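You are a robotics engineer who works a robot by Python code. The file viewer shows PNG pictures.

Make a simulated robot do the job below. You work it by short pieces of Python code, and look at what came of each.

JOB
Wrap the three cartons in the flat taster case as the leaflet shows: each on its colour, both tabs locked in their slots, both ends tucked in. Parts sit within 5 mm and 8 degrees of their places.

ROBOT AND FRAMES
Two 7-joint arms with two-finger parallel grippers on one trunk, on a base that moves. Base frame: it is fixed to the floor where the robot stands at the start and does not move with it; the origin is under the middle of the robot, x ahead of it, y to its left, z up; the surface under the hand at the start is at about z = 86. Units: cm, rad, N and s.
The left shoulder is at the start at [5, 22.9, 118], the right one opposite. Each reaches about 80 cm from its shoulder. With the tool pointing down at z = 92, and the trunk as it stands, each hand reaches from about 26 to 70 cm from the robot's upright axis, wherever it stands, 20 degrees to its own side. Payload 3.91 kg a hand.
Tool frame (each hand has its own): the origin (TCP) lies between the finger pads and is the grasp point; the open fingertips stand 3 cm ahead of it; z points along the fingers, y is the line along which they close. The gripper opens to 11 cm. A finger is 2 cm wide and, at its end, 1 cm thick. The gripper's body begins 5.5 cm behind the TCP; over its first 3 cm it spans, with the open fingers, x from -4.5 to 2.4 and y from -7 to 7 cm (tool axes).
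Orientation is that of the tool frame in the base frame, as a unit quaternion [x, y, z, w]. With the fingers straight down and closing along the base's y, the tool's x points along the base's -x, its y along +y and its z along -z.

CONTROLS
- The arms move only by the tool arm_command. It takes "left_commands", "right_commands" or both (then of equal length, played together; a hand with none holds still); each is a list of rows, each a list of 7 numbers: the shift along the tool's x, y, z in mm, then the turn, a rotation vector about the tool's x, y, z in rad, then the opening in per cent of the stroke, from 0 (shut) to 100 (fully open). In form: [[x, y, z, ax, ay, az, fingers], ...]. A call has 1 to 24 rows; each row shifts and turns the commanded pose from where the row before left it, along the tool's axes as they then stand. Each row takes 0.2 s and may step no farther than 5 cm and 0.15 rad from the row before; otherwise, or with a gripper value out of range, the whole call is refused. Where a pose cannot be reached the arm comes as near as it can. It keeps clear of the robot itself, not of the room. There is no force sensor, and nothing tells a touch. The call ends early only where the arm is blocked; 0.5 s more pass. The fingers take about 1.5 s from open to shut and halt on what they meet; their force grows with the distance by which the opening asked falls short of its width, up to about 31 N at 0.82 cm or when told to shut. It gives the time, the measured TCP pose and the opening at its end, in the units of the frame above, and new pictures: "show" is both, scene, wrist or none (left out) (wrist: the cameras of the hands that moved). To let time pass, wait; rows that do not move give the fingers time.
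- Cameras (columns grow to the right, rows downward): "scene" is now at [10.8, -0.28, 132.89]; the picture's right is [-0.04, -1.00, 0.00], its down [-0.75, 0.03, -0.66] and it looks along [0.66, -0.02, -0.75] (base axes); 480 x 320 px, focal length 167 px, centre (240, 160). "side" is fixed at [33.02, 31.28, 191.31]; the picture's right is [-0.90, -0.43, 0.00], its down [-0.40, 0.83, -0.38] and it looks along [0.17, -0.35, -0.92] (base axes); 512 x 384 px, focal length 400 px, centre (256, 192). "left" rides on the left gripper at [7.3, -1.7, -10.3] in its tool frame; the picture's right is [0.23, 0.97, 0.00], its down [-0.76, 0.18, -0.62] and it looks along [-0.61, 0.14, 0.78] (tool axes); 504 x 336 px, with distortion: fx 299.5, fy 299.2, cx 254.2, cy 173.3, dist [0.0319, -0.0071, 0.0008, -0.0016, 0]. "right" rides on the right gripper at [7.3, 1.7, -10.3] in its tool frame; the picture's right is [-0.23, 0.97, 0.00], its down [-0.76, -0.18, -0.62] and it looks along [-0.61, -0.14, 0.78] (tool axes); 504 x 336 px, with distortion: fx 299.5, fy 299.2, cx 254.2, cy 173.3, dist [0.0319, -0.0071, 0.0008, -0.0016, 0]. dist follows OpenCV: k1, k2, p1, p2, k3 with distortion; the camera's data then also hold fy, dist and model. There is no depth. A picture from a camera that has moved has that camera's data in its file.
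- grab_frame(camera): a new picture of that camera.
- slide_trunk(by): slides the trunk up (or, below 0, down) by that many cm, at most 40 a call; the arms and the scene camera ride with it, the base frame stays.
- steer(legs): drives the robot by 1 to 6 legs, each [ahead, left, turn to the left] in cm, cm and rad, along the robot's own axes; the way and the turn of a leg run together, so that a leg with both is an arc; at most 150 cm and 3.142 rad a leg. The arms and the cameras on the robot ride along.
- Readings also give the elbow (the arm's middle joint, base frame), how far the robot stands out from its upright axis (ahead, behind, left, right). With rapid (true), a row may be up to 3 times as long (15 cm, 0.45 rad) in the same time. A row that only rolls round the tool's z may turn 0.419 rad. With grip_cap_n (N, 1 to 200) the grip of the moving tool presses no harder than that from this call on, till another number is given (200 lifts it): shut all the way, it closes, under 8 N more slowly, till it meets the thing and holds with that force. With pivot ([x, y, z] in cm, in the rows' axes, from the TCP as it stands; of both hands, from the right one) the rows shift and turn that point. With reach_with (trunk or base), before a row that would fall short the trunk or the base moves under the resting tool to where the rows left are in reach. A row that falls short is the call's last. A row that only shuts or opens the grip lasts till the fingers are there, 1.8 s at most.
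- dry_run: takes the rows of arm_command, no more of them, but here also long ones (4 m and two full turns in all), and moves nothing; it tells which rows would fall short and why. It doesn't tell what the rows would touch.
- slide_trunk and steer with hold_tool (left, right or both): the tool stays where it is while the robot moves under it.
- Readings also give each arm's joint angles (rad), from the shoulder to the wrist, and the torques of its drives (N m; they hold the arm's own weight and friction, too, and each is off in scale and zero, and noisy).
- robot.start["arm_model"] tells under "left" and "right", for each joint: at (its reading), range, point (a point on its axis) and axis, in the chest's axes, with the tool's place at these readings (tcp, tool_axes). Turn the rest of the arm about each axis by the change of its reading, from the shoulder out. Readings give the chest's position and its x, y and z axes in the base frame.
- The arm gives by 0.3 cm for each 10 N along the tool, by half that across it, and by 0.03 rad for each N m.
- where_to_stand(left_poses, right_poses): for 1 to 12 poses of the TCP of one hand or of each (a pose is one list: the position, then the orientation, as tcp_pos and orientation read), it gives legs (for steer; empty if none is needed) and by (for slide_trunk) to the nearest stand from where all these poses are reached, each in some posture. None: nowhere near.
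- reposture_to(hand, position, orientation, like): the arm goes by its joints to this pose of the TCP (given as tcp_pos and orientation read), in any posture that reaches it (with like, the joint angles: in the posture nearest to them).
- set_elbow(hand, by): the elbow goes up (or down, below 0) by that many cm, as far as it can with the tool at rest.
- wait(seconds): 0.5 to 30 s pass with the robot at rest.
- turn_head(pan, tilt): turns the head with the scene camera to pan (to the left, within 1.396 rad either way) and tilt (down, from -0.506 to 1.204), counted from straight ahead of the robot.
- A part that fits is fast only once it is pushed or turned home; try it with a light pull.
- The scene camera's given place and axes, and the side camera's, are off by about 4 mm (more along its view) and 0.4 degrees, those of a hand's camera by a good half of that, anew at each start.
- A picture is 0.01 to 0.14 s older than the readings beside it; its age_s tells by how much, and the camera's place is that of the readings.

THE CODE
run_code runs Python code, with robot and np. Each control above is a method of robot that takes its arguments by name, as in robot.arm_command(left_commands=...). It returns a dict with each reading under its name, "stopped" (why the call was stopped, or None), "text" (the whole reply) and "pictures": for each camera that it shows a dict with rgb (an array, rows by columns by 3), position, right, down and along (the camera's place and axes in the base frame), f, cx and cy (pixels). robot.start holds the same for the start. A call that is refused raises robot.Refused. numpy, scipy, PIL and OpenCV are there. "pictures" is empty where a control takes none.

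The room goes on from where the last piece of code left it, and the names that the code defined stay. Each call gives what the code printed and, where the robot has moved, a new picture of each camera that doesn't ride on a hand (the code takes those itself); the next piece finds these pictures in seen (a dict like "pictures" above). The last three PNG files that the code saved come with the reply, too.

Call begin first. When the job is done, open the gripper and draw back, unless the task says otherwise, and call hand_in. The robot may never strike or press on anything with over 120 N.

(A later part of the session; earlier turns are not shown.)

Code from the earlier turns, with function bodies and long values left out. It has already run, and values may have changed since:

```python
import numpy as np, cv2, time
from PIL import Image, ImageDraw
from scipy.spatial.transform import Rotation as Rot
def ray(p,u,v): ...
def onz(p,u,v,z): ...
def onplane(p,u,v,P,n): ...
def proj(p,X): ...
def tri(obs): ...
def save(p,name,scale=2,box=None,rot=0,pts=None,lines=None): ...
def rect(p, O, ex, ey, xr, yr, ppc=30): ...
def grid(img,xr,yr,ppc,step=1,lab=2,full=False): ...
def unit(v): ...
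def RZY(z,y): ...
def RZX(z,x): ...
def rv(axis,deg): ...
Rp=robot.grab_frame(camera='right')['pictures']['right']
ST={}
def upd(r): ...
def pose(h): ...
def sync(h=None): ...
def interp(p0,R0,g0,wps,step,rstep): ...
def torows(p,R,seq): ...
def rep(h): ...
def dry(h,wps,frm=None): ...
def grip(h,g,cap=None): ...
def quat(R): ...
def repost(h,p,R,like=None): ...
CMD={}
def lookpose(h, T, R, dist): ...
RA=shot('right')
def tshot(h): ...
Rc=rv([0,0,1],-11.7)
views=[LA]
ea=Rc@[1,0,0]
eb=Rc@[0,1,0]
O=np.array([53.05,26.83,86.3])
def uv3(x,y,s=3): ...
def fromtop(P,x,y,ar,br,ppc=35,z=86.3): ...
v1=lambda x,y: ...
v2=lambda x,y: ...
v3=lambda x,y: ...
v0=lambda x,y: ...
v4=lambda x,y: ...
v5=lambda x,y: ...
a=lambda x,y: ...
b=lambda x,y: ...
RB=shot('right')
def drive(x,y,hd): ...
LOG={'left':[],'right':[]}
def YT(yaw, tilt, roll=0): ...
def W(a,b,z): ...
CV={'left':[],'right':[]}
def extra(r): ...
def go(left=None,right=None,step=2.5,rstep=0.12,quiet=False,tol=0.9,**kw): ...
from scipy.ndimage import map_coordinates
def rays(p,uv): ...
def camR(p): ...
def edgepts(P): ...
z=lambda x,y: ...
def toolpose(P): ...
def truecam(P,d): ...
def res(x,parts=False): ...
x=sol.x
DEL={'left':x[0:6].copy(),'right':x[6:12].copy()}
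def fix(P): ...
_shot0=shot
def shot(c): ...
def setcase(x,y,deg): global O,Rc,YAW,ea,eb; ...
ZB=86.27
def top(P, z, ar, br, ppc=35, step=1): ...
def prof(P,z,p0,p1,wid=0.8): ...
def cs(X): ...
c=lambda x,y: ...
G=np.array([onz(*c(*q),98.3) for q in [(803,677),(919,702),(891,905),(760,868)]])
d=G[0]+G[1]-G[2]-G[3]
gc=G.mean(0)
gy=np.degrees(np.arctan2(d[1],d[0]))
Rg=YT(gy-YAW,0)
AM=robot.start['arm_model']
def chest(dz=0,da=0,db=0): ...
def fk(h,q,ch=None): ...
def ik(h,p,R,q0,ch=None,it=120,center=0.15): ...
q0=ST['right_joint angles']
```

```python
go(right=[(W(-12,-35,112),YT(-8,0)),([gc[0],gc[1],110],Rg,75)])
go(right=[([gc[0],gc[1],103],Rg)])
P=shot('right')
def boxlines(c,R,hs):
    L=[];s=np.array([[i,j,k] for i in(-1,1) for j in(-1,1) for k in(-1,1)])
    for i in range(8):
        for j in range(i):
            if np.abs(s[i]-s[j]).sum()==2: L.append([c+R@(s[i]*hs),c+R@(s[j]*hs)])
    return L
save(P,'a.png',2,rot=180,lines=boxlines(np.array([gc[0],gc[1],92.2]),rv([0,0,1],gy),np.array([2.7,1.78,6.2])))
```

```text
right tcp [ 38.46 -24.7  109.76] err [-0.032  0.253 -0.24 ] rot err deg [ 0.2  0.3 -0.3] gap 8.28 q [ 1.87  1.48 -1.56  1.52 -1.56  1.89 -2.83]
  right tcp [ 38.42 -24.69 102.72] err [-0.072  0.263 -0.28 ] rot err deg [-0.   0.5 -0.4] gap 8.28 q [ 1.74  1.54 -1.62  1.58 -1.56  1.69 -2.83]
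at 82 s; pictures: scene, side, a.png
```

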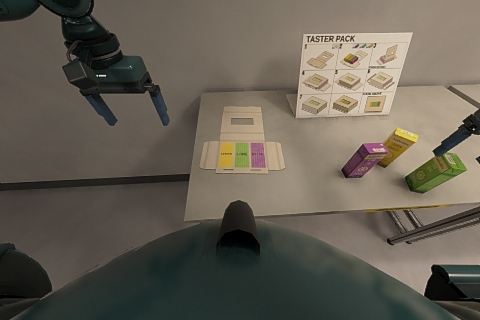

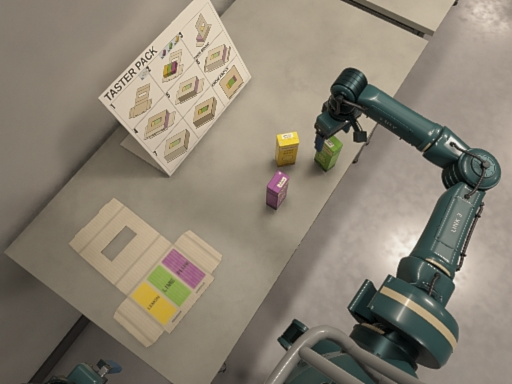

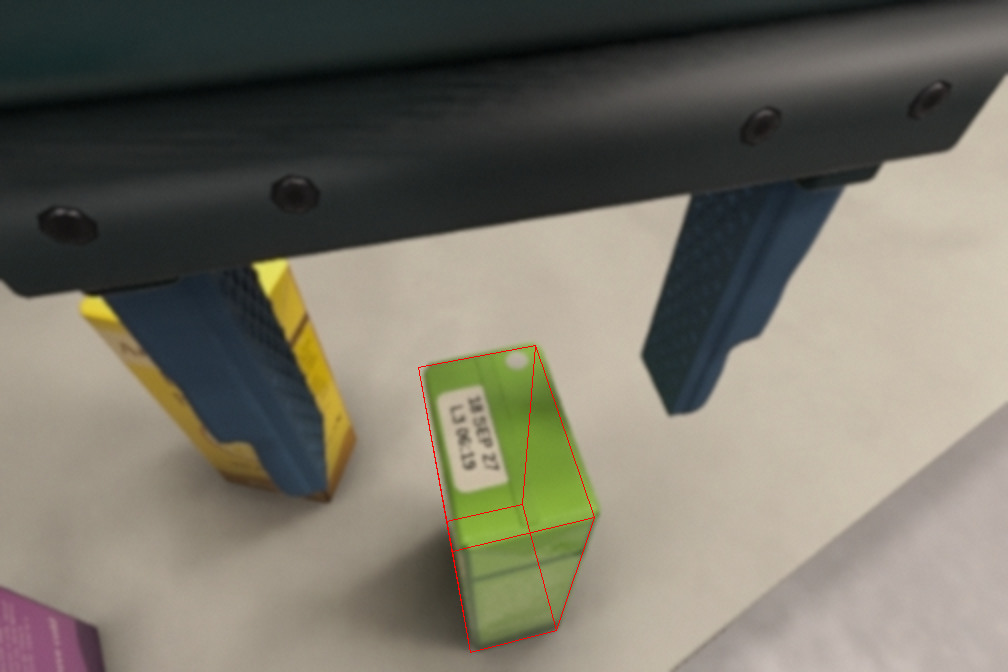

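```python
def est(h,P=None):
    P=P or shot(h);p,R=toolpose(P);q,Q=pose(h)
    return 0.65*p+0.35*q,Rot.from_matrix([R,Q]).mean().as_matrix()
def recal(h,gain=0.7,P=None):
    p,R=est(h,P);c,Cm=CMD[h];r=Rot.from_matrix(R@Cm.T).as_rotvec()
    print('  recal',h,p-c,np.degrees(r).round(2))
    CMD[h]=(c+gain*(p-c),Rot.from_rotvec(gain*r).as_matrix()@Cm)
recal('right',0.9,P)
go(right=[([gc[0],gc[1]-0.05,103],Rg),([gc[0],gc[1]-0.05,96.2],Rg)],step=1.5)
grip('right',0,cap=14)
go(right=[(None,None,0,2)])
go(right=[([gc[0],gc[1],100],Rg)],step=1)
P=shot('right');save(P,'a.png',2,rot=180);print(ST['right_finger_gap'])
```

```text
recal right [-0.097  0.219 -0.291] [ 0.02  0.45 -0.32]
  right tcp [ 38.56 -24.97  96.42] err [0.068 0.033 0.22 ] rot err deg [ 0.3 -0.1 -0.4] gap 8.28 q [ 1.61  1.54 -1.69  1.57 -1.56  1.48 -2.84]
  right tcp [ 38.53 -24.92  96.43] err [0.038 0.083 0.23 ] rot err deg [ 0.3 -0.1 -0.3] gap 3.6 q [ 1.61  1.54 -1.69  1.57 -1.56  1.49 -2.84]
  right tcp [ 38.53 -24.92  96.43] err [0.038 0.083 0.23 ] rot err deg [ 0.3 -0.1 -0.3] gap 3.6 q [ 1.61  1.54 -1.69  1.57 -1.56  1.49 -2.84]
  right tcp [ 38.41 -24.96 100.19] err [-0.082 -0.007  0.19 ] rot err deg [ 0.4 -0.1 -0.2] gap 3.61 q [ 1.66  1.54 -1.62  1.58 -1.56  1.6  -2.84]
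3.61
at 88 s; pictures: scene, side, a.png
```

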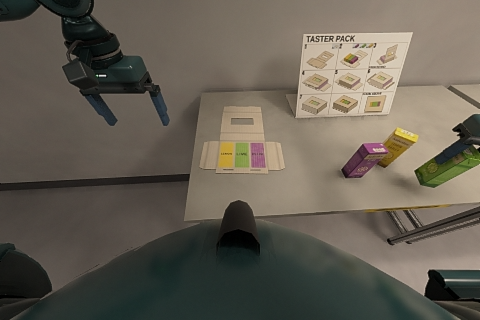

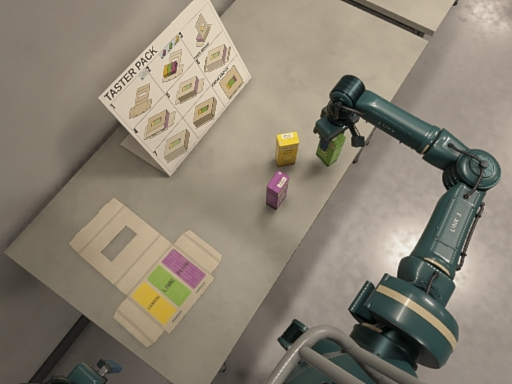

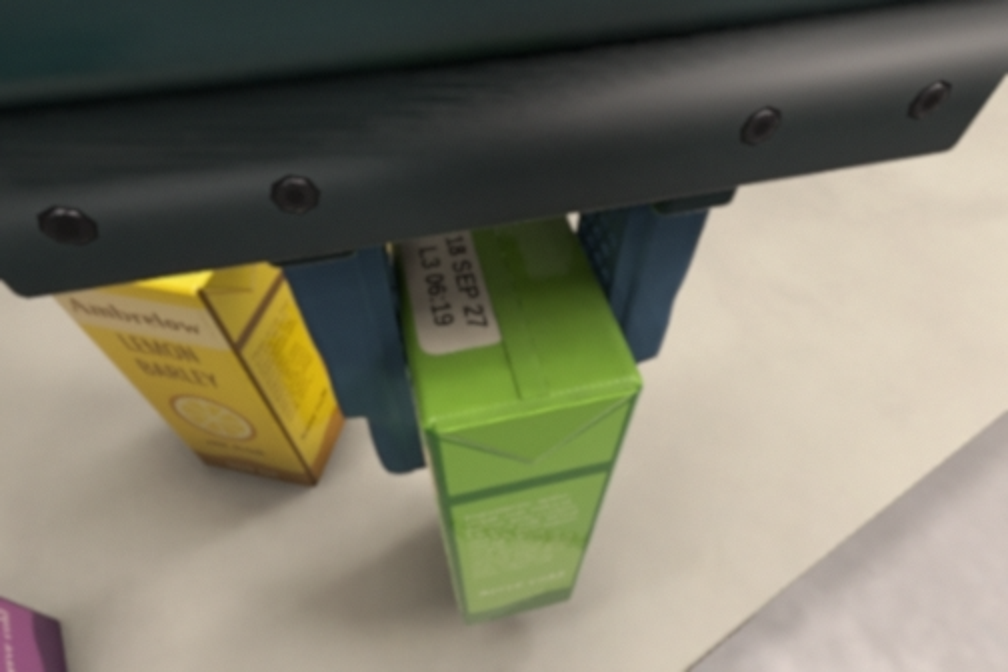

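```python
go(right=[([gc[0],gc[1],111.5],Rg),(W(-5,-35,111.5),YT(-50,0)),(W(5,-23,111),YT(-90,0)),(W(5,-23,99),YT(-90,0))])
recal('right',0.4)
go(right=[(W(5,-23,96.9),YT(-90,0))],step=1)
go(right=[(W(5,-23,96.3),YT(-90,0))],step=0.3)
P=shot('right');save(P,'a.png',2,rot=180);print(est('right',P)[0])
```

```text
right tcp [61.29  1.71 99.36] err [-0.003 -0.073  0.36 ] rot err deg [ 0.4 -0.1  0.1] gap 3.61 q [ 1.63  0.7  -1.65  1.38 -1.51  1.53 -0.89]
  recal right [-0.068 -0.065  0.277] [ 0.31 -0.07  0.12]
  right tcp [61.23  1.81 96.96] err [-0.063  0.027  0.06 ] rot err deg [0.3 0.1 0.2] gap 3.61 q [ 1.59  0.69 -1.66  1.37 -1.53  1.49 -0.89]
  right tcp [61.44  1.79 96.65] err [0.147 0.007 0.35 ] rot err deg [ 0.3 -0.   0.1] gap 3.61 q [ 1.58  0.69 -1.67  1.37 -1.54  1.48 -0.89]
[61.374  1.801 96.538]
at 96 s; pictures: scene, side, a.png
```

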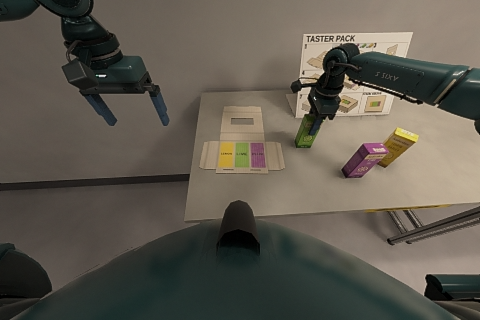

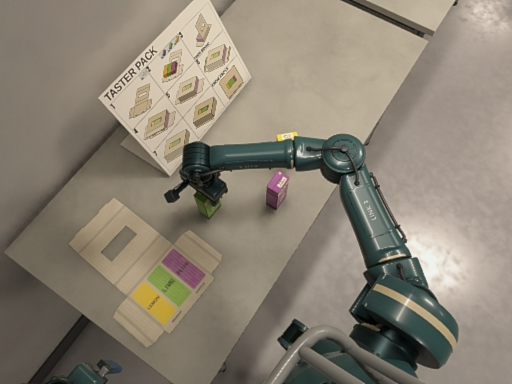

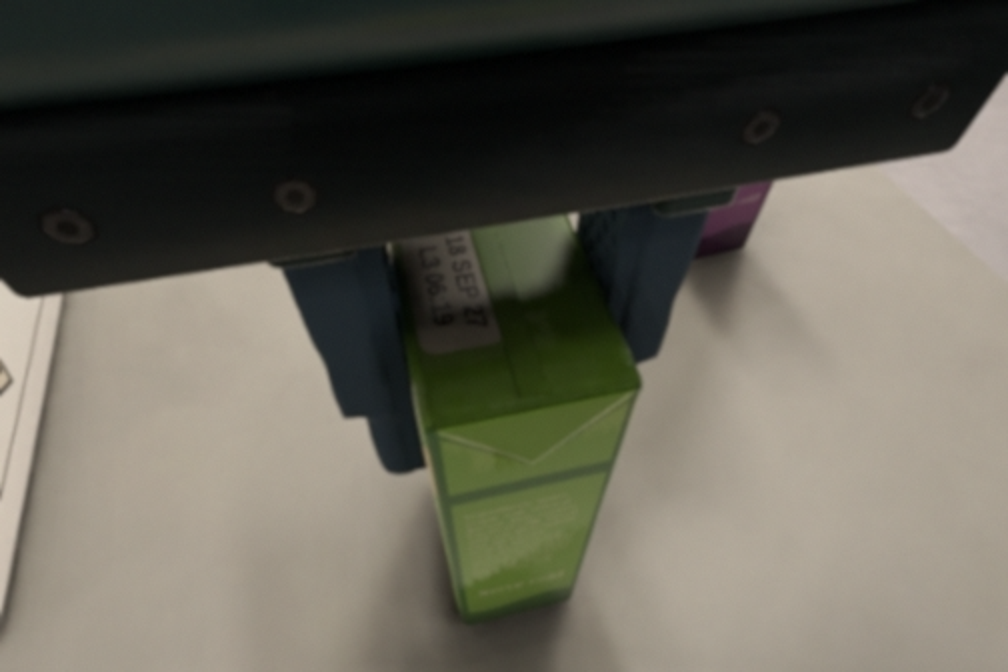

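```python
go(right=[(W(5,-23,96.2),None)],step=0.3)
grip('right',70)
go(right=[(W(5,-23,106),None),(W(-3,-22,117),YT(0,20))],left=[(W(-8,24,112),YT(0,0)),(W(-8,24,112),YT(0,0))])
def trunk(by):
    z0=ST['chest position'][2];r=upd(robot.slide_trunk(by=by));print(r['stopped'],ST['chest position'],ST['chest position'][2]-z0)
    for h in CMD: CMD[h]=(CMD[h][0]+[0,0,ST['chest position'][2]-z0],CMD[h][1]);rep(h)
trunk(-10)
dry('right',[(W(-5,-23,98),YT(0,55)),(W(3.2,-23,93),YT(0,55)),(W(3.2,-23,97),YT(0,55)),(W(0,-23,97),YT(0,10)),(W(-2,-23,95),YT(0,-35)),(W(-2,-23,90),YT(0,-35))])
dry('right',[(W(0,-23,97),YT(0,0)),(W(0,-23,89.5),YT(0,0)),(W(0,-23,97),YT(0,0)),(W(0,8,97),YT(0,0)),(W(0,8,89.5),YT(0,0))])
```

```text
right tcp [61.23  1.77 96.39] err [-0.063 -0.013  0.19 ] rot err deg [ 0.3 -0.   0.1] gap 3.61 q [ 1.58  0.69 -1.67  1.38 -1.54  1.48 -0.89]
  right tcp [61.25  1.76 96.43] err [-0.043 -0.023  0.23 ] rot err deg [ 0.3 -0.   0.1] gap 7.73 q [ 1.58  0.69 -1.67  1.37 -1.54  1.48 -0.89]
  left tcp [ 58.48  50.34 112.07] err [-0.005 -0.127  0.07 ] rot err deg [-0.1  0.4  0.1] gap 10.99 q [ 2.18  0.9  -1.91  1.88  1.98 -1.6   0.92]
  right tcp [ 53.57   4.33 117.26] err [-0.113 -0.116  0.26 ] rot err deg [ 0.  -0.2 -0.1] gap 7.73 q [ 1.95  0.92 -1.47  1.89 -1.52  1.68 -2.17]
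None [12.72, 36.44, 108.06] -9.870000000000005
  left tcp [ 58.45  50.37 102.21] err [-0.035 -0.097  0.08 ] rot err deg [-0.1  0.4 -0. ] gap 10.99 q [ 2.19  0.89 -1.92  1.88  1.98 -1.6   0.92]
  right tcp [ 53.58   4.39 107.37] err [-0.103 -0.056  0.24 ] rot err deg [ 0.1 -0.1 -0.3] gap 7.73 q [ 1.96  0.92 -1.48  1.89 -1.52  1.67 -2.16]
every row is in reach
every row is in reach
at 104 s; pictures: scene, side
```

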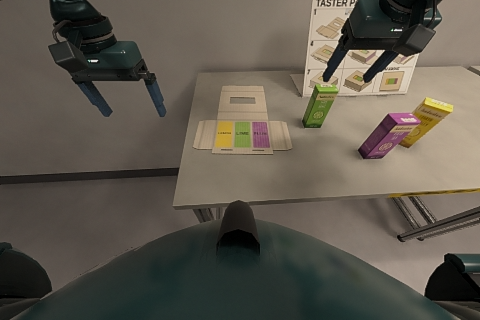

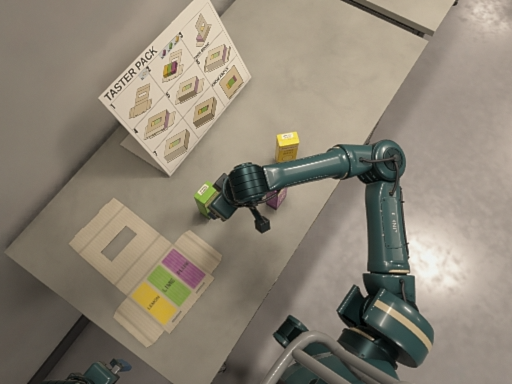

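```python
go(right=[(W(-5,-22.5,102),YT(0,55),80),(W(-3,-23,96.5),YT(0,55))])
P=shot('right');recal('right',0.6,P)
HS=np.array([1.81,2.71,6.22]);ZT=85.95
save(P,'a.png',2,rot=180,lines=boxlines(W(5,-23,ZT+6.22),Rc,HS))
```

```text
right tcp [53.39  3.43 96.46] err [-0.083 -0.038 -0.04 ] rot err deg [-0.  -0.2 -0.3] gap 8.82 q [ 1.62  1.19 -1.66  2.39 -2.53  1.25 -1.75]
  recal right [-0.074 -0.058 -0.056] [-0.   -0.22 -0.28]
at 106 s; pictures: scene, side, a.png
```

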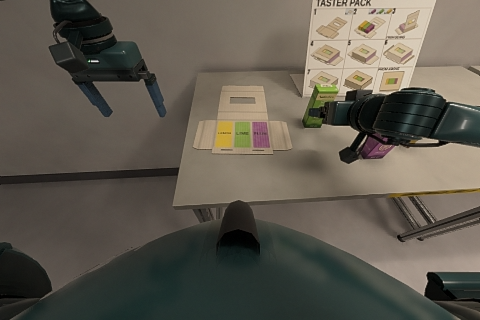

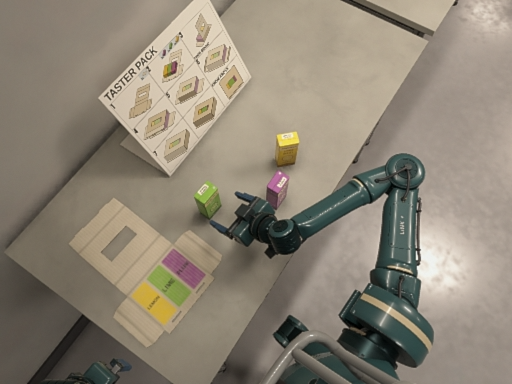

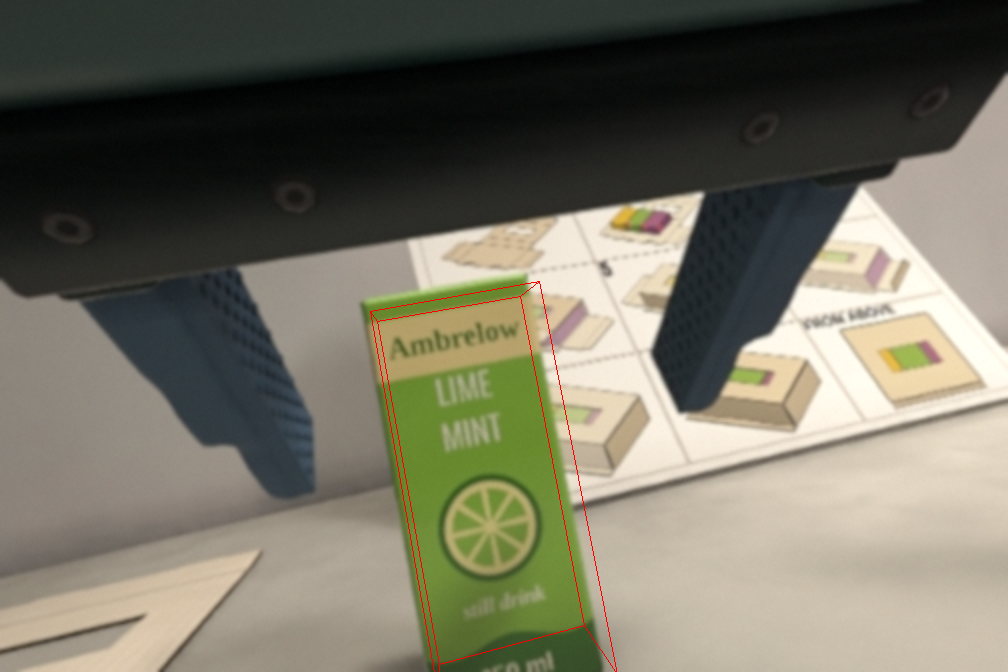

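```python
go(right=[(W(-1,-22.75,95),None),(W(3.2,-22.75,93.2),None)],step=1.2)
grip('right',0,cap=20)
go(right=[(W(3.2,-22.75,97),None)],step=1.2)
P1=shot('right');save(P1,'a.png',2,rot=180)
go(right=[(W(1,-22.75,98),YT(0,10)),(W(-1,-22.5,94),YT(0,-35))],rstep=0.08)
P2=shot('right');save(P2,'b.png',2,rot=180)
```

```text
right tcp [59.62  2.4  93.33] err [ 0.034 -0.006  0.13 ] rot err deg [ 0.1 -0.1 -0. ] gap 8.82 q [ 1.55  1.06 -1.7   2.15 -2.6   1.12 -1.76]
  right tcp [59.6   2.42 93.34] err [0.014 0.014 0.14 ] rot err deg [ 0.1 -0.1 -0. ] gap 5.36 q [ 1.55  1.06 -1.7   2.15 -2.6   1.12 -1.76]
  right tcp [59.66  2.44 97.15] err [0.074 0.034 0.15 ] rot err deg [-0.  -0.  -0.1] gap 5.36 q [ 1.63  1.07 -1.65  2.16 -2.48  1.16 -1.83]
  right tcp [55.58  3.5  94.24] err [ 0.047 -0.035  0.24 ] rot err deg [-0.  -0.2 -0. ] gap 5.36 q [ 1.74  0.51 -1.85  1.06 -1.03  1.99 -2.57]
at 115 s; pictures: scene, side, a.png, b.png
```

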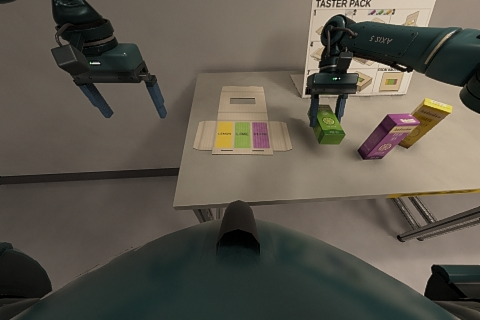

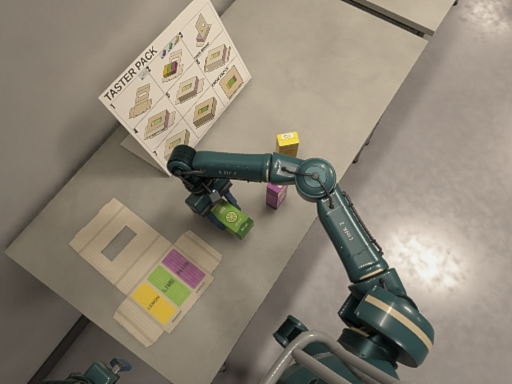

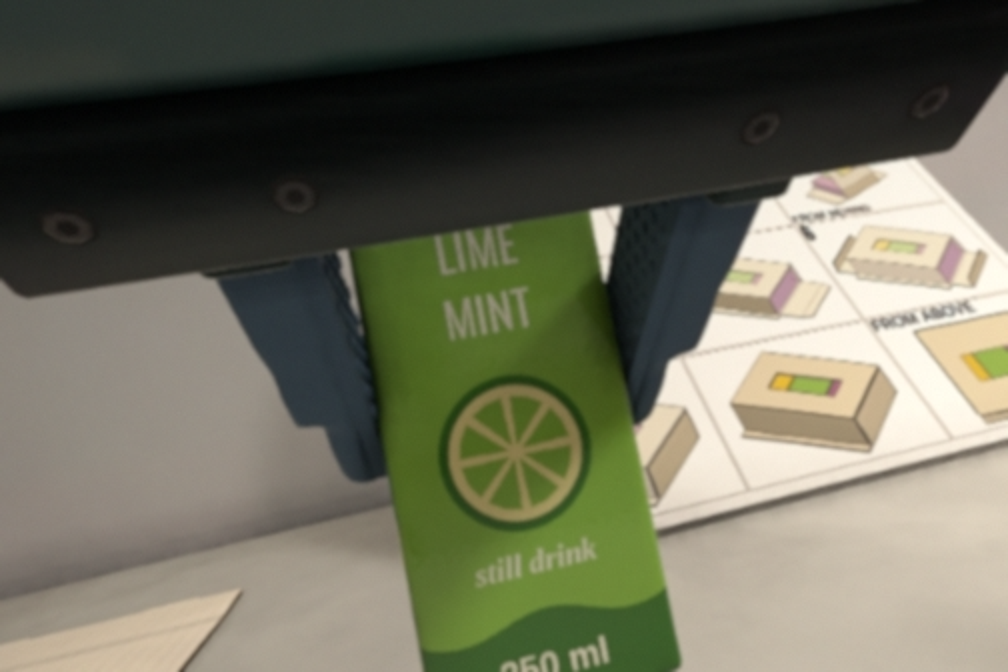

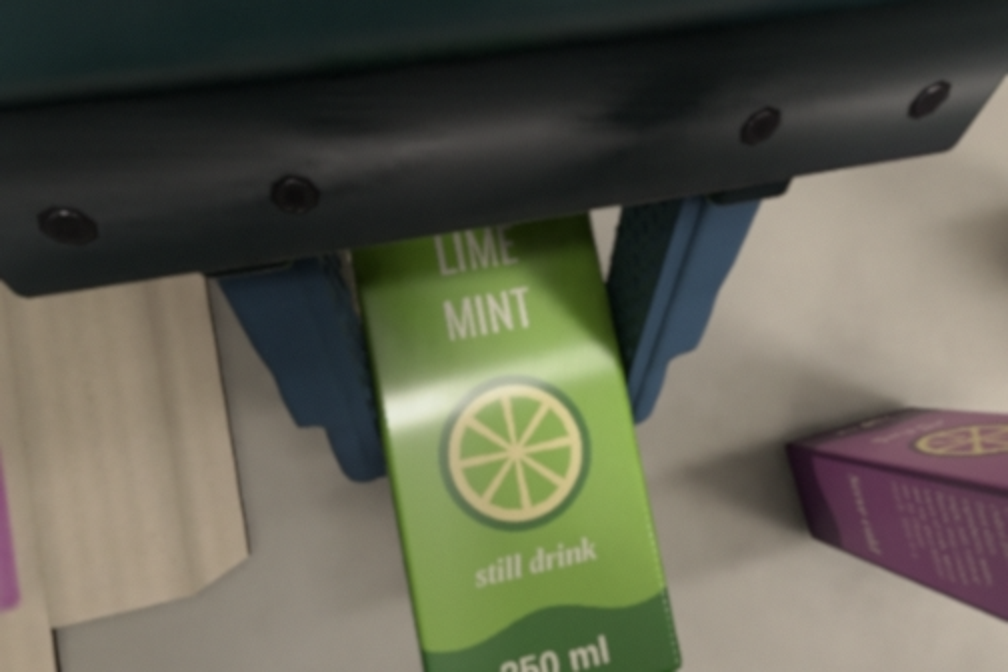

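```python
go(right=[(W(-1,-22.5,90.2),None)],step=1)
def zprobe(h,zs,a=None,b=None):
    for zz in zs:
        p=CMD[h][0].copy();p[2]=zz;go(**{h:[(p,None)]},step=0.3,quiet=True)
        P=shot(h);print('cmd',zz,'cam',round(toolpose(P)[0][2],2),'tcp',pose(h)[0][2],'tq',ST[h+'_joint torques'])
    return P
P=zprobe('right',[90.0,89.7,89.5,89.3,89.1])
save(P,'a.png',2,rot=180)
```

```text
right tcp [55.66  3.59 90.27] err [0.127 0.055 0.07 ] rot err deg [ 0.1  0.1 -0. ] gap 5.36 q [ 1.67  0.51 -1.86  1.06 -1.06  1.93 -2.59]
cmd 90.0 cam 89.99 tcp 89.97 tq [16.3, 0.21, 4.76, -1.27, 0.44, 0.75, 0.02]
cmd 89.7 cam 89.88 tcp 89.8 tq [16.38, -0.12, 4.89, -1.42, 0.37, 0.71, 0.02]
cmd 89.5 cam 89.59 tcp 89.48 tq [16.43, 0.33, 5.12, -0.95, 0.41, 0.72, 0.01]
cmd 89.3 cam 89.51 tcp 89.51 tq [15.11, 0.54, 4.16, -0.73, 0.23, 0.34, 0.0]
cmd 89.1 cam 89.33 tcp 89.5 tq [12.95, 0.78, 3.49, -0.01, 0.39, 0.27, 0.1]
at 119 s; pictures: scene, side, a.png
```

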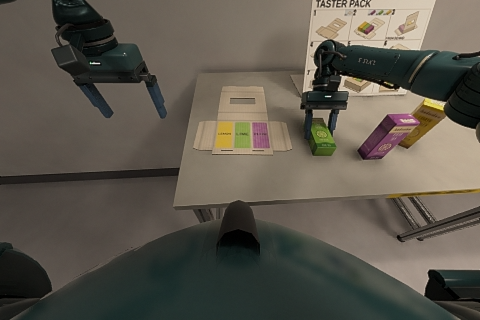

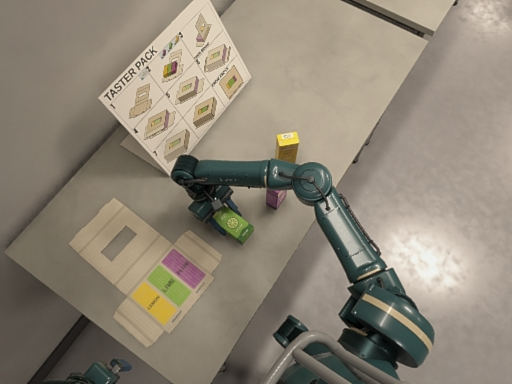

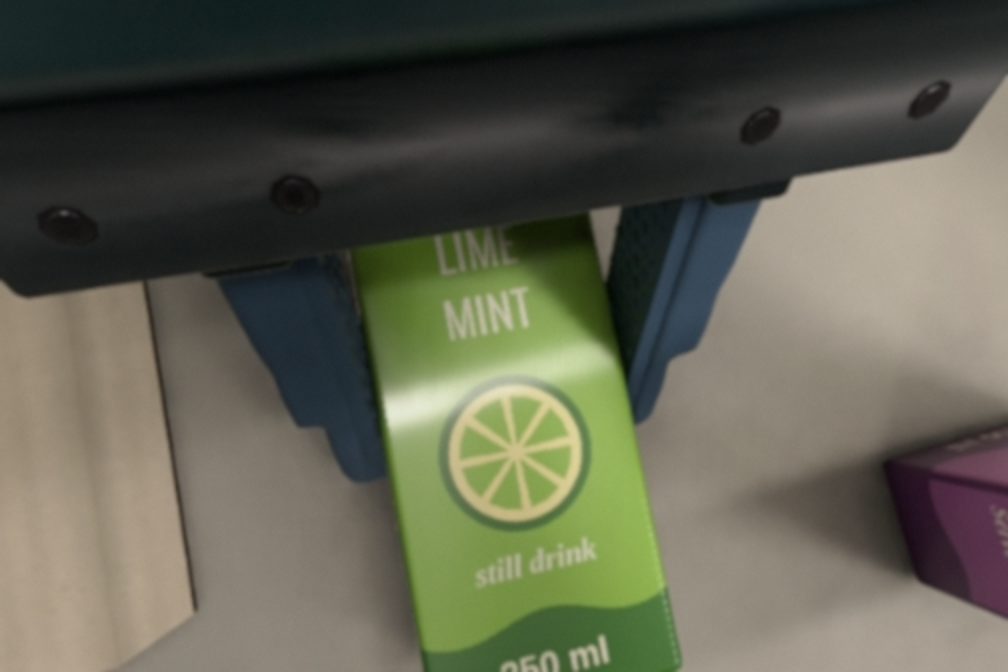

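```python
go(right=[(W(-1,-22.5,89.3),None)],quiet=True)
grip('right',80)
go(right=[(W(1,-22.5,94),None),(W(-1,-22.5,99),YT(0,-20))])
PA=shot('right')
go(right=[(W(-2,-22.5,98),YT(0,0))])
PB=shot('right');recal('right',0.5,PB)
go(right=[(W(-9,-22.5,95),YT(0,30))])
PC=shot('right')
top(PA,ZT+3.65,(-11,7),(-28,-17),45).save('a.png')
top(PC,ZT+3.65,(-11,7),(-28,-17),45).save('b.png')
save(PC,'c.png',2,rot=180)
```

```text
right tcp [55.42  3.58 89.43] err [-0.113  0.045  0.13 ] rot err deg [-0.1 -0.1 -0.1] gap 8.77 q [ 1.66  0.51 -1.86  1.07 -1.08  1.92 -2.58]
  right tcp [55.39  3.5  99.09] err [-0.143 -0.035  0.09 ] rot err deg [ 0.3 -0.1 -0.2] gap 8.77 q [ 1.93  0.63 -1.88  1.31 -1.05  1.84 -2.48]
  right tcp [54.56  3.81 98.06] err [0.005 0.064 0.06 ] rot err deg [0.1 0.1 0.1] gap 8.77 q [ 2.    0.81 -1.86  1.68 -1.28  1.56 -2.31]
  recal right [0.059 0.017 0.129] [0.07 0.06 0.09]
  right tcp [47.69  5.13 95.01] err [-0.022 -0.091  0.01 ] rot err deg [-0.2 -0.4 -0. ] gap 8.77 q [ 2.03  1.15 -1.94  2.38 -1.91  1.31 -1.85]
at 124 s; pictures: scene, side, a.png, b.png, c.png
```

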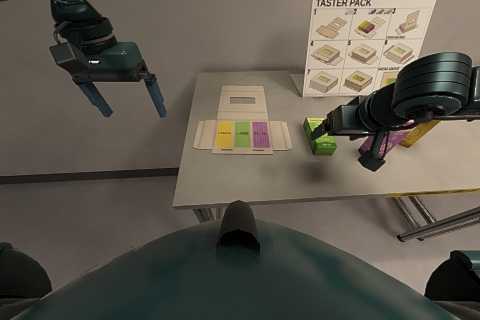

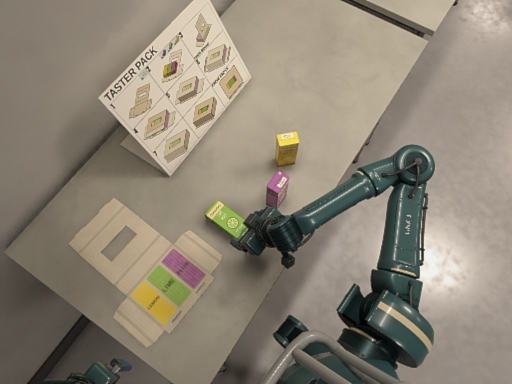

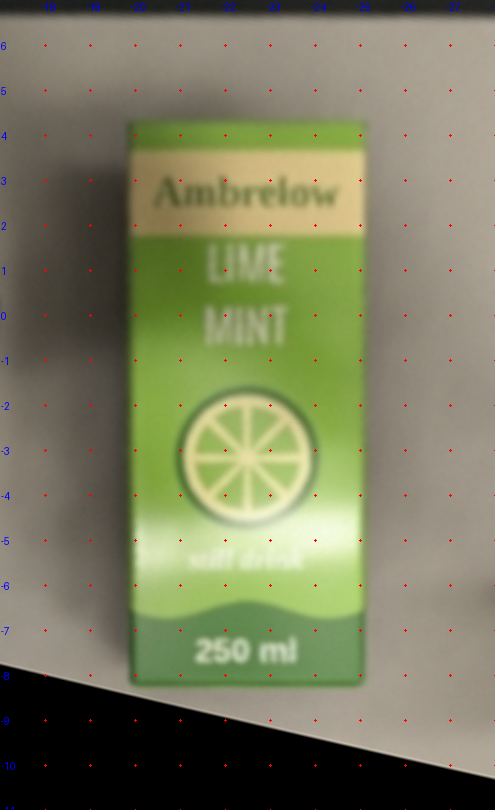

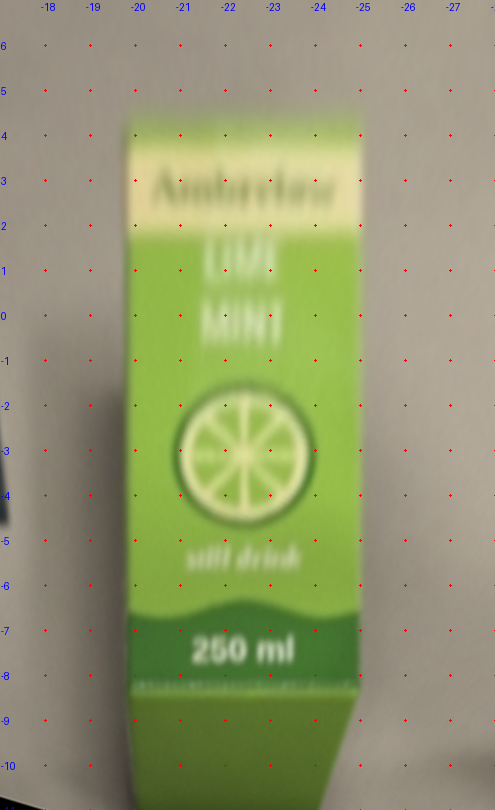

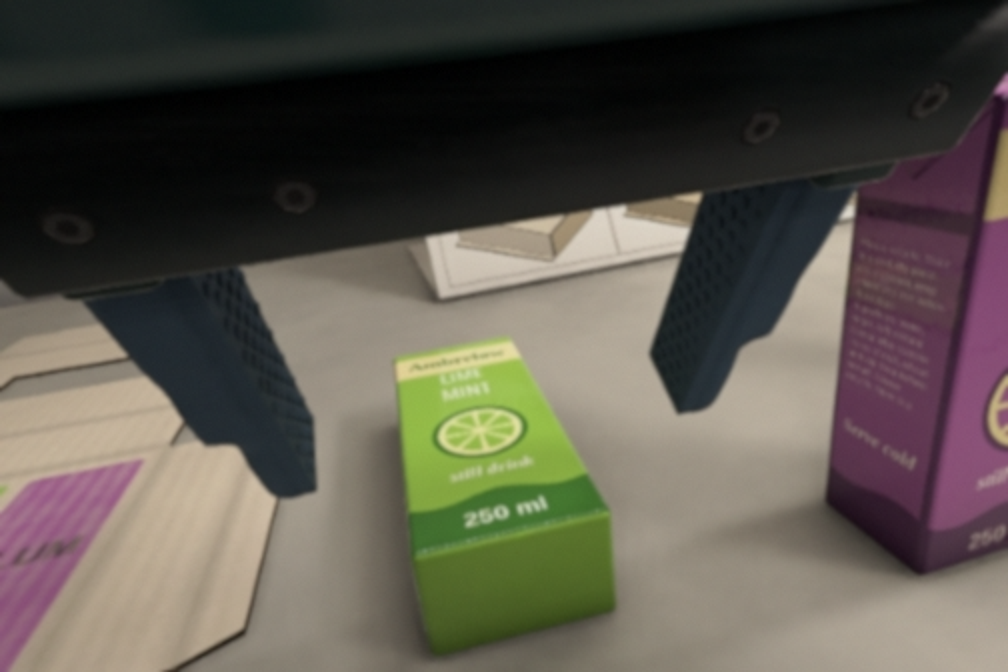

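```python
go(right=[(W(-4,-22.5,98),YT(0,5)),(W(-1.96,-22.47,94),YT(0,0),70)])
recal('right',0.5)
go(right=[(W(-1.96,-22.47,89.8),None)],step=1)
PG=shot('right');pg=est('right',PG)[0];print(cs(pg))
grip('right',0,cap=16)
go(right=[(W(-1.96,-22.47,94),None)],step=1.2)
go(right=[(W(0,0,94),None)])
recal('right',0.5)
go(right=[(W(0,0,90.9),None)],step=1)
P=shot('right');print(cs(est('right',P)[0]))
top(P,ZB,(-10,9),(-10,10),45).save('a.png')
top(P,ZT+3.65+est('right',P)[0][2]-pg[2],(-10,9),(-10,10),45).save('b.png')
```

```text
right tcp [54.52  3.66 94.13] err [-0.081 -0.107  0.13 ] rot err deg [-0.  -0.1  0.1] gap 7.69 q [ 1.94  0.82 -1.91  1.72 -1.33  1.48 -2.3 ]
  recal right [-0.087 -0.075  0.144] [ 0.02 -0.07  0.16]
  right tcp [54.45  3.7  89.89] err [-0.151 -0.067  0.09 ] rot err deg [-0.  -0.2  0. ] gap 7.69 q [ 1.86  0.82 -1.95  1.73 -1.4   1.38 -2.29]
[ -1.961 -22.476  89.859]
  right tcp [54.45  3.72 89.88] err [-0.151 -0.047  0.08 ] rot err deg [-0.  -0.2  0. ] gap 5.37 q [ 1.86  0.82 -1.95  1.73 -1.4   1.38 -2.28]
  right tcp [54.57  3.62 94.09] err [-0.031 -0.147  0.09 ] rot err deg [ 0.1 -0.2  0. ] gap 5.37 q [ 1.93  0.82 -1.9   1.71 -1.34  1.47 -2.3 ]
  right tcp [61.11 25.53 94.16] err [-0.14  0.21  0.16] rot err deg [-0.  -0.2  0. ] gap 5.37 q [ 1.85  0.18 -1.82  1.35 -1.26  1.44 -2.02]
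  recal right [-0.16   0.237  0.062] [-0.   -0.21  0.05]
  right tcp [61.39 25.28 90.93] err [ 0.14 -0.04  0.03] rot err deg [-0.  -0.1 -0. ] gap 5.37 q [ 1.82  0.18 -1.86  1.36 -1.28  1.38 -2.03]
[ 0.145 -0.036 90.922]
at 134 s; pictures: scene, side, a.png, b.png
```

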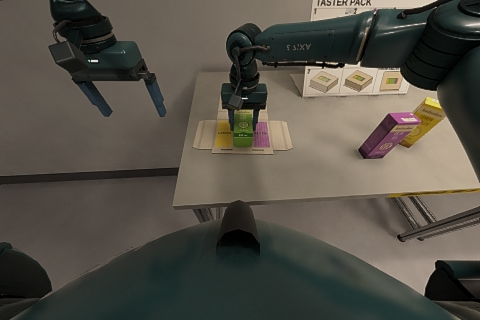

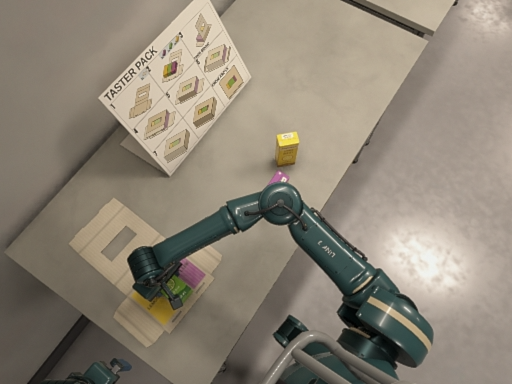

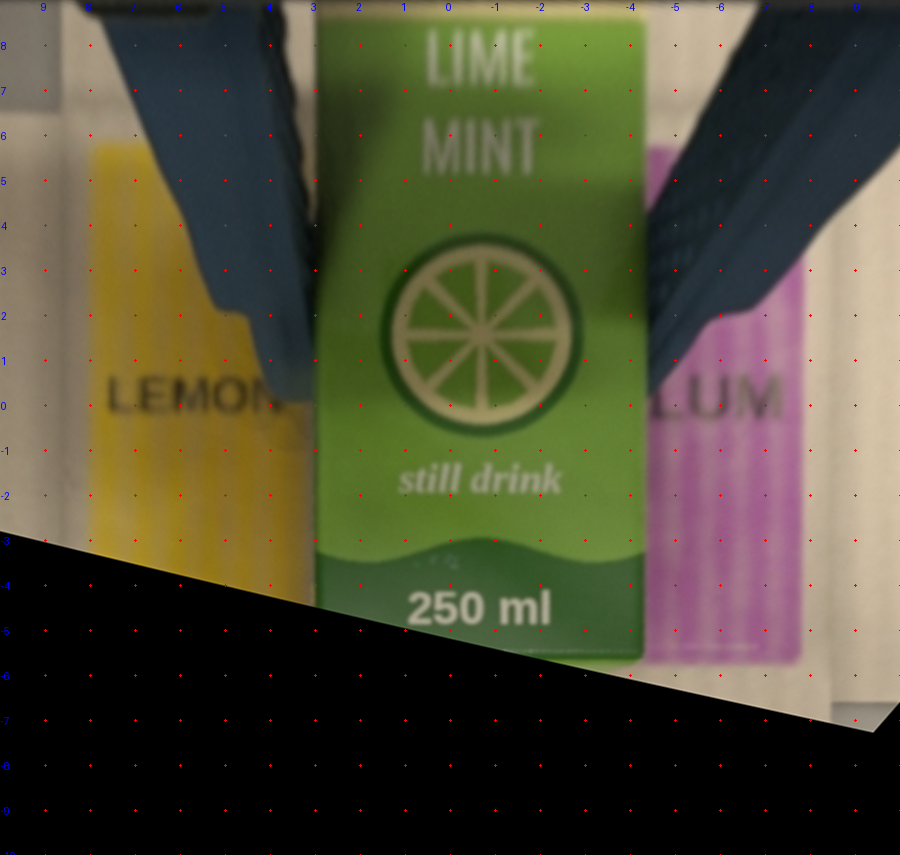

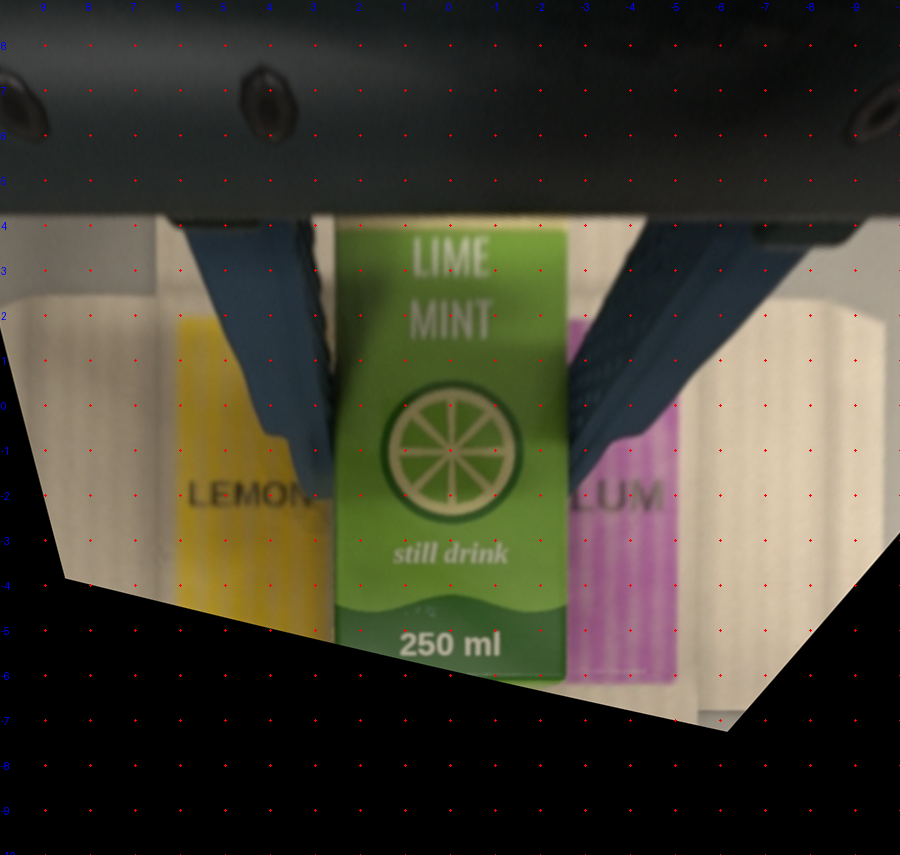

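```python
go(right=[(W(-0.13,0.08,90.5),None)],step=0.4)
P=zprobe('right',[90.3,90.1,89.95])
top(P,ZB,(-10,9),(-10,10),45).save('a.png')
top(P,ZB+3.65,(-10,9),(-10,10),45).save('b.png')
```

```text
right tcp [61.18 25.3  90.68] err [ 0.04  -0.126  0.18 ] rot err deg [-0.  -0.1  0. ] gap 5.37 q [ 1.81  0.18 -1.87  1.37 -1.29  1.38 -2.02]
cmd 90.3 cam 90.29 tcp 90.38 tq [15.87, 1.0, 5.84, -2.19, -0.02, -0.05, 0.09]
cmd 90.1 cam 90.08 tcp 90.1 tq [15.7, 1.2, 5.93, -1.74, -0.01, -0.04, 0.08]
cmd 89.95 cam 90.05 tcp 90.15 tq [14.71, 1.86, 5.39, -1.34, 0.07, -0.01, 0.09]
at 136 s; pictures: scene, side, a.png, b.png
```

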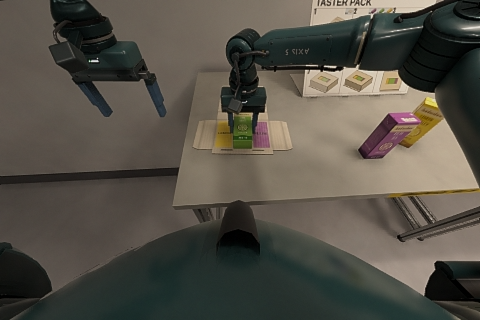

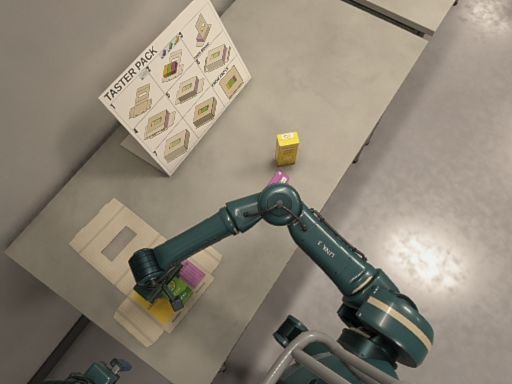

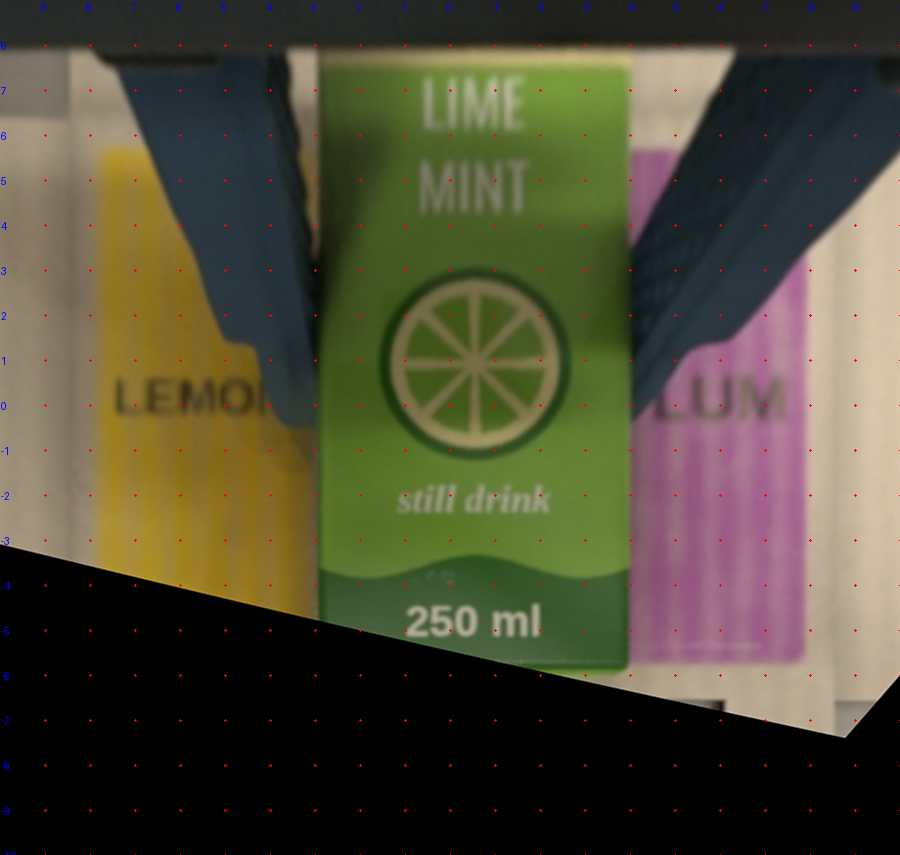

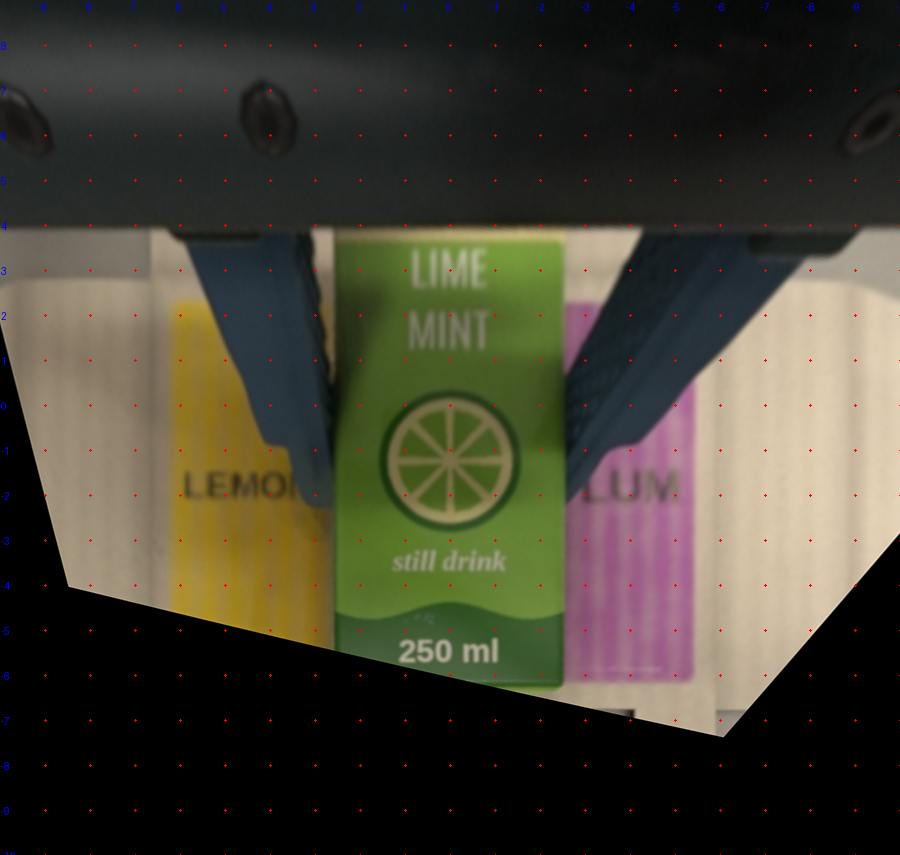

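```python
grip('right',62)
go(right=[(W(-0.13,0.08,96),None)],step=1.5)
go(right=[(W(-4,-3,104),None,85)])
P=shot('right');top(P,ZB+3.65,(-10,9),(-10,10),40).save('a.png')
pc=np.array([46.4,-8.06,0]);py=-8.2
Rp55=YT(py-YAW,55);dp=rv([0,0,1],py)[:,0]
dry('right',[(W(-10,-25,108),YT(2,25)),(pc-dp*7+[0,0,104],Rp55),(pc-dp*7+[0,0,96],Rp55),(pc-dp*1.8+[0,0,93.2],Rp55),(pc-dp*1.8+[0,0,97],Rp55),(W(-2,-25,98),YT(0,10)),(W(-1,-22.5,94),YT(0,-35))])
```

```text
right tcp [61.18 25.35 89.99] err [ 0.04  -0.076  0.04 ] rot err deg [-0.  -0.1 -0. ] gap 6.86 q [ 1.8   0.18 -1.87  1.37 -1.29  1.37 -2.02]
  right tcp [61.16 25.36 96.12] err [ 0.02  -0.066  0.12 ] rot err deg [ 0.2 -0.2  0.1] gap 6.86 q [ 1.89  0.19 -1.8   1.34 -1.23  1.48 -2.04]
  right tcp [ 56.72  23.21 104.22] err [ 0.012 -0.02   0.22 ] rot err deg [ 0.2 -0.2  0.1] gap 9.38 q [ 2.05  0.31 -1.73  1.5  -1.12  1.59 -1.99]
right hand would fall short: row 2, 3, 4 (row 2: joint 4 at its end (1 is at the shoulder); short by 0.9 cm and 0.035 rad; another posture of the arm reaches the last pose; with reach_with the robot looks for a place from which the rows are in reach)
at 139 s; pictures: scene, side, a.png
```

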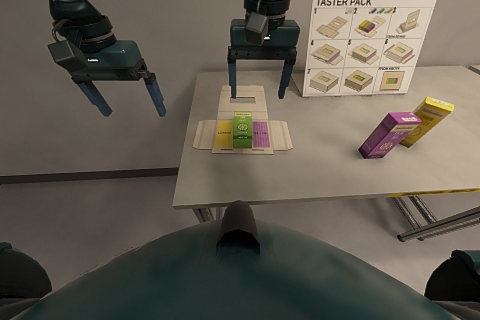

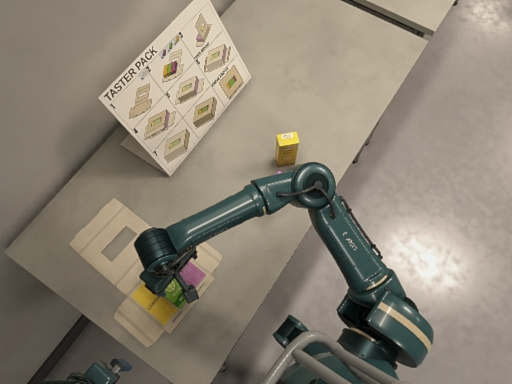

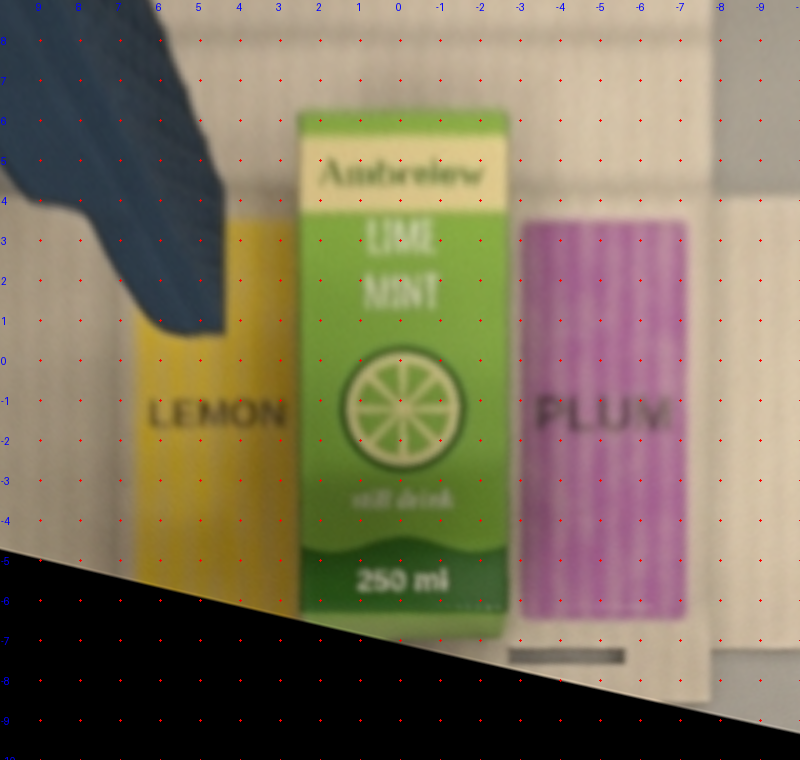

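```python
Rpd=YT(py-YAW,0)
go(right=[(W(-6,-15,105),YT(0,5),80),(pc+[0,0,104],Rpd)])
P=shot('right');recal('right',0.6,P)
HS=np.array([1.82,2.68,6.31])
save(P,'a.png',2,rot=180,lines=boxlines(pc+[0,0,ZT+6.31],rv([0,0,1],py),HS))
```

```text
right tcp [ 46.58  -7.91 103.93] err [ 0.18  0.15 -0.07] rot err deg [-0.1  0.2  0.1] gap 8.88 q [ 2.13  1.17 -1.8   1.73 -1.31  1.82 -2.63]
  recal right [ 0.183  0.067 -0.213] [-0.04  0.28  0.06]
at 142 s; pictures: scene, side, a.png
```

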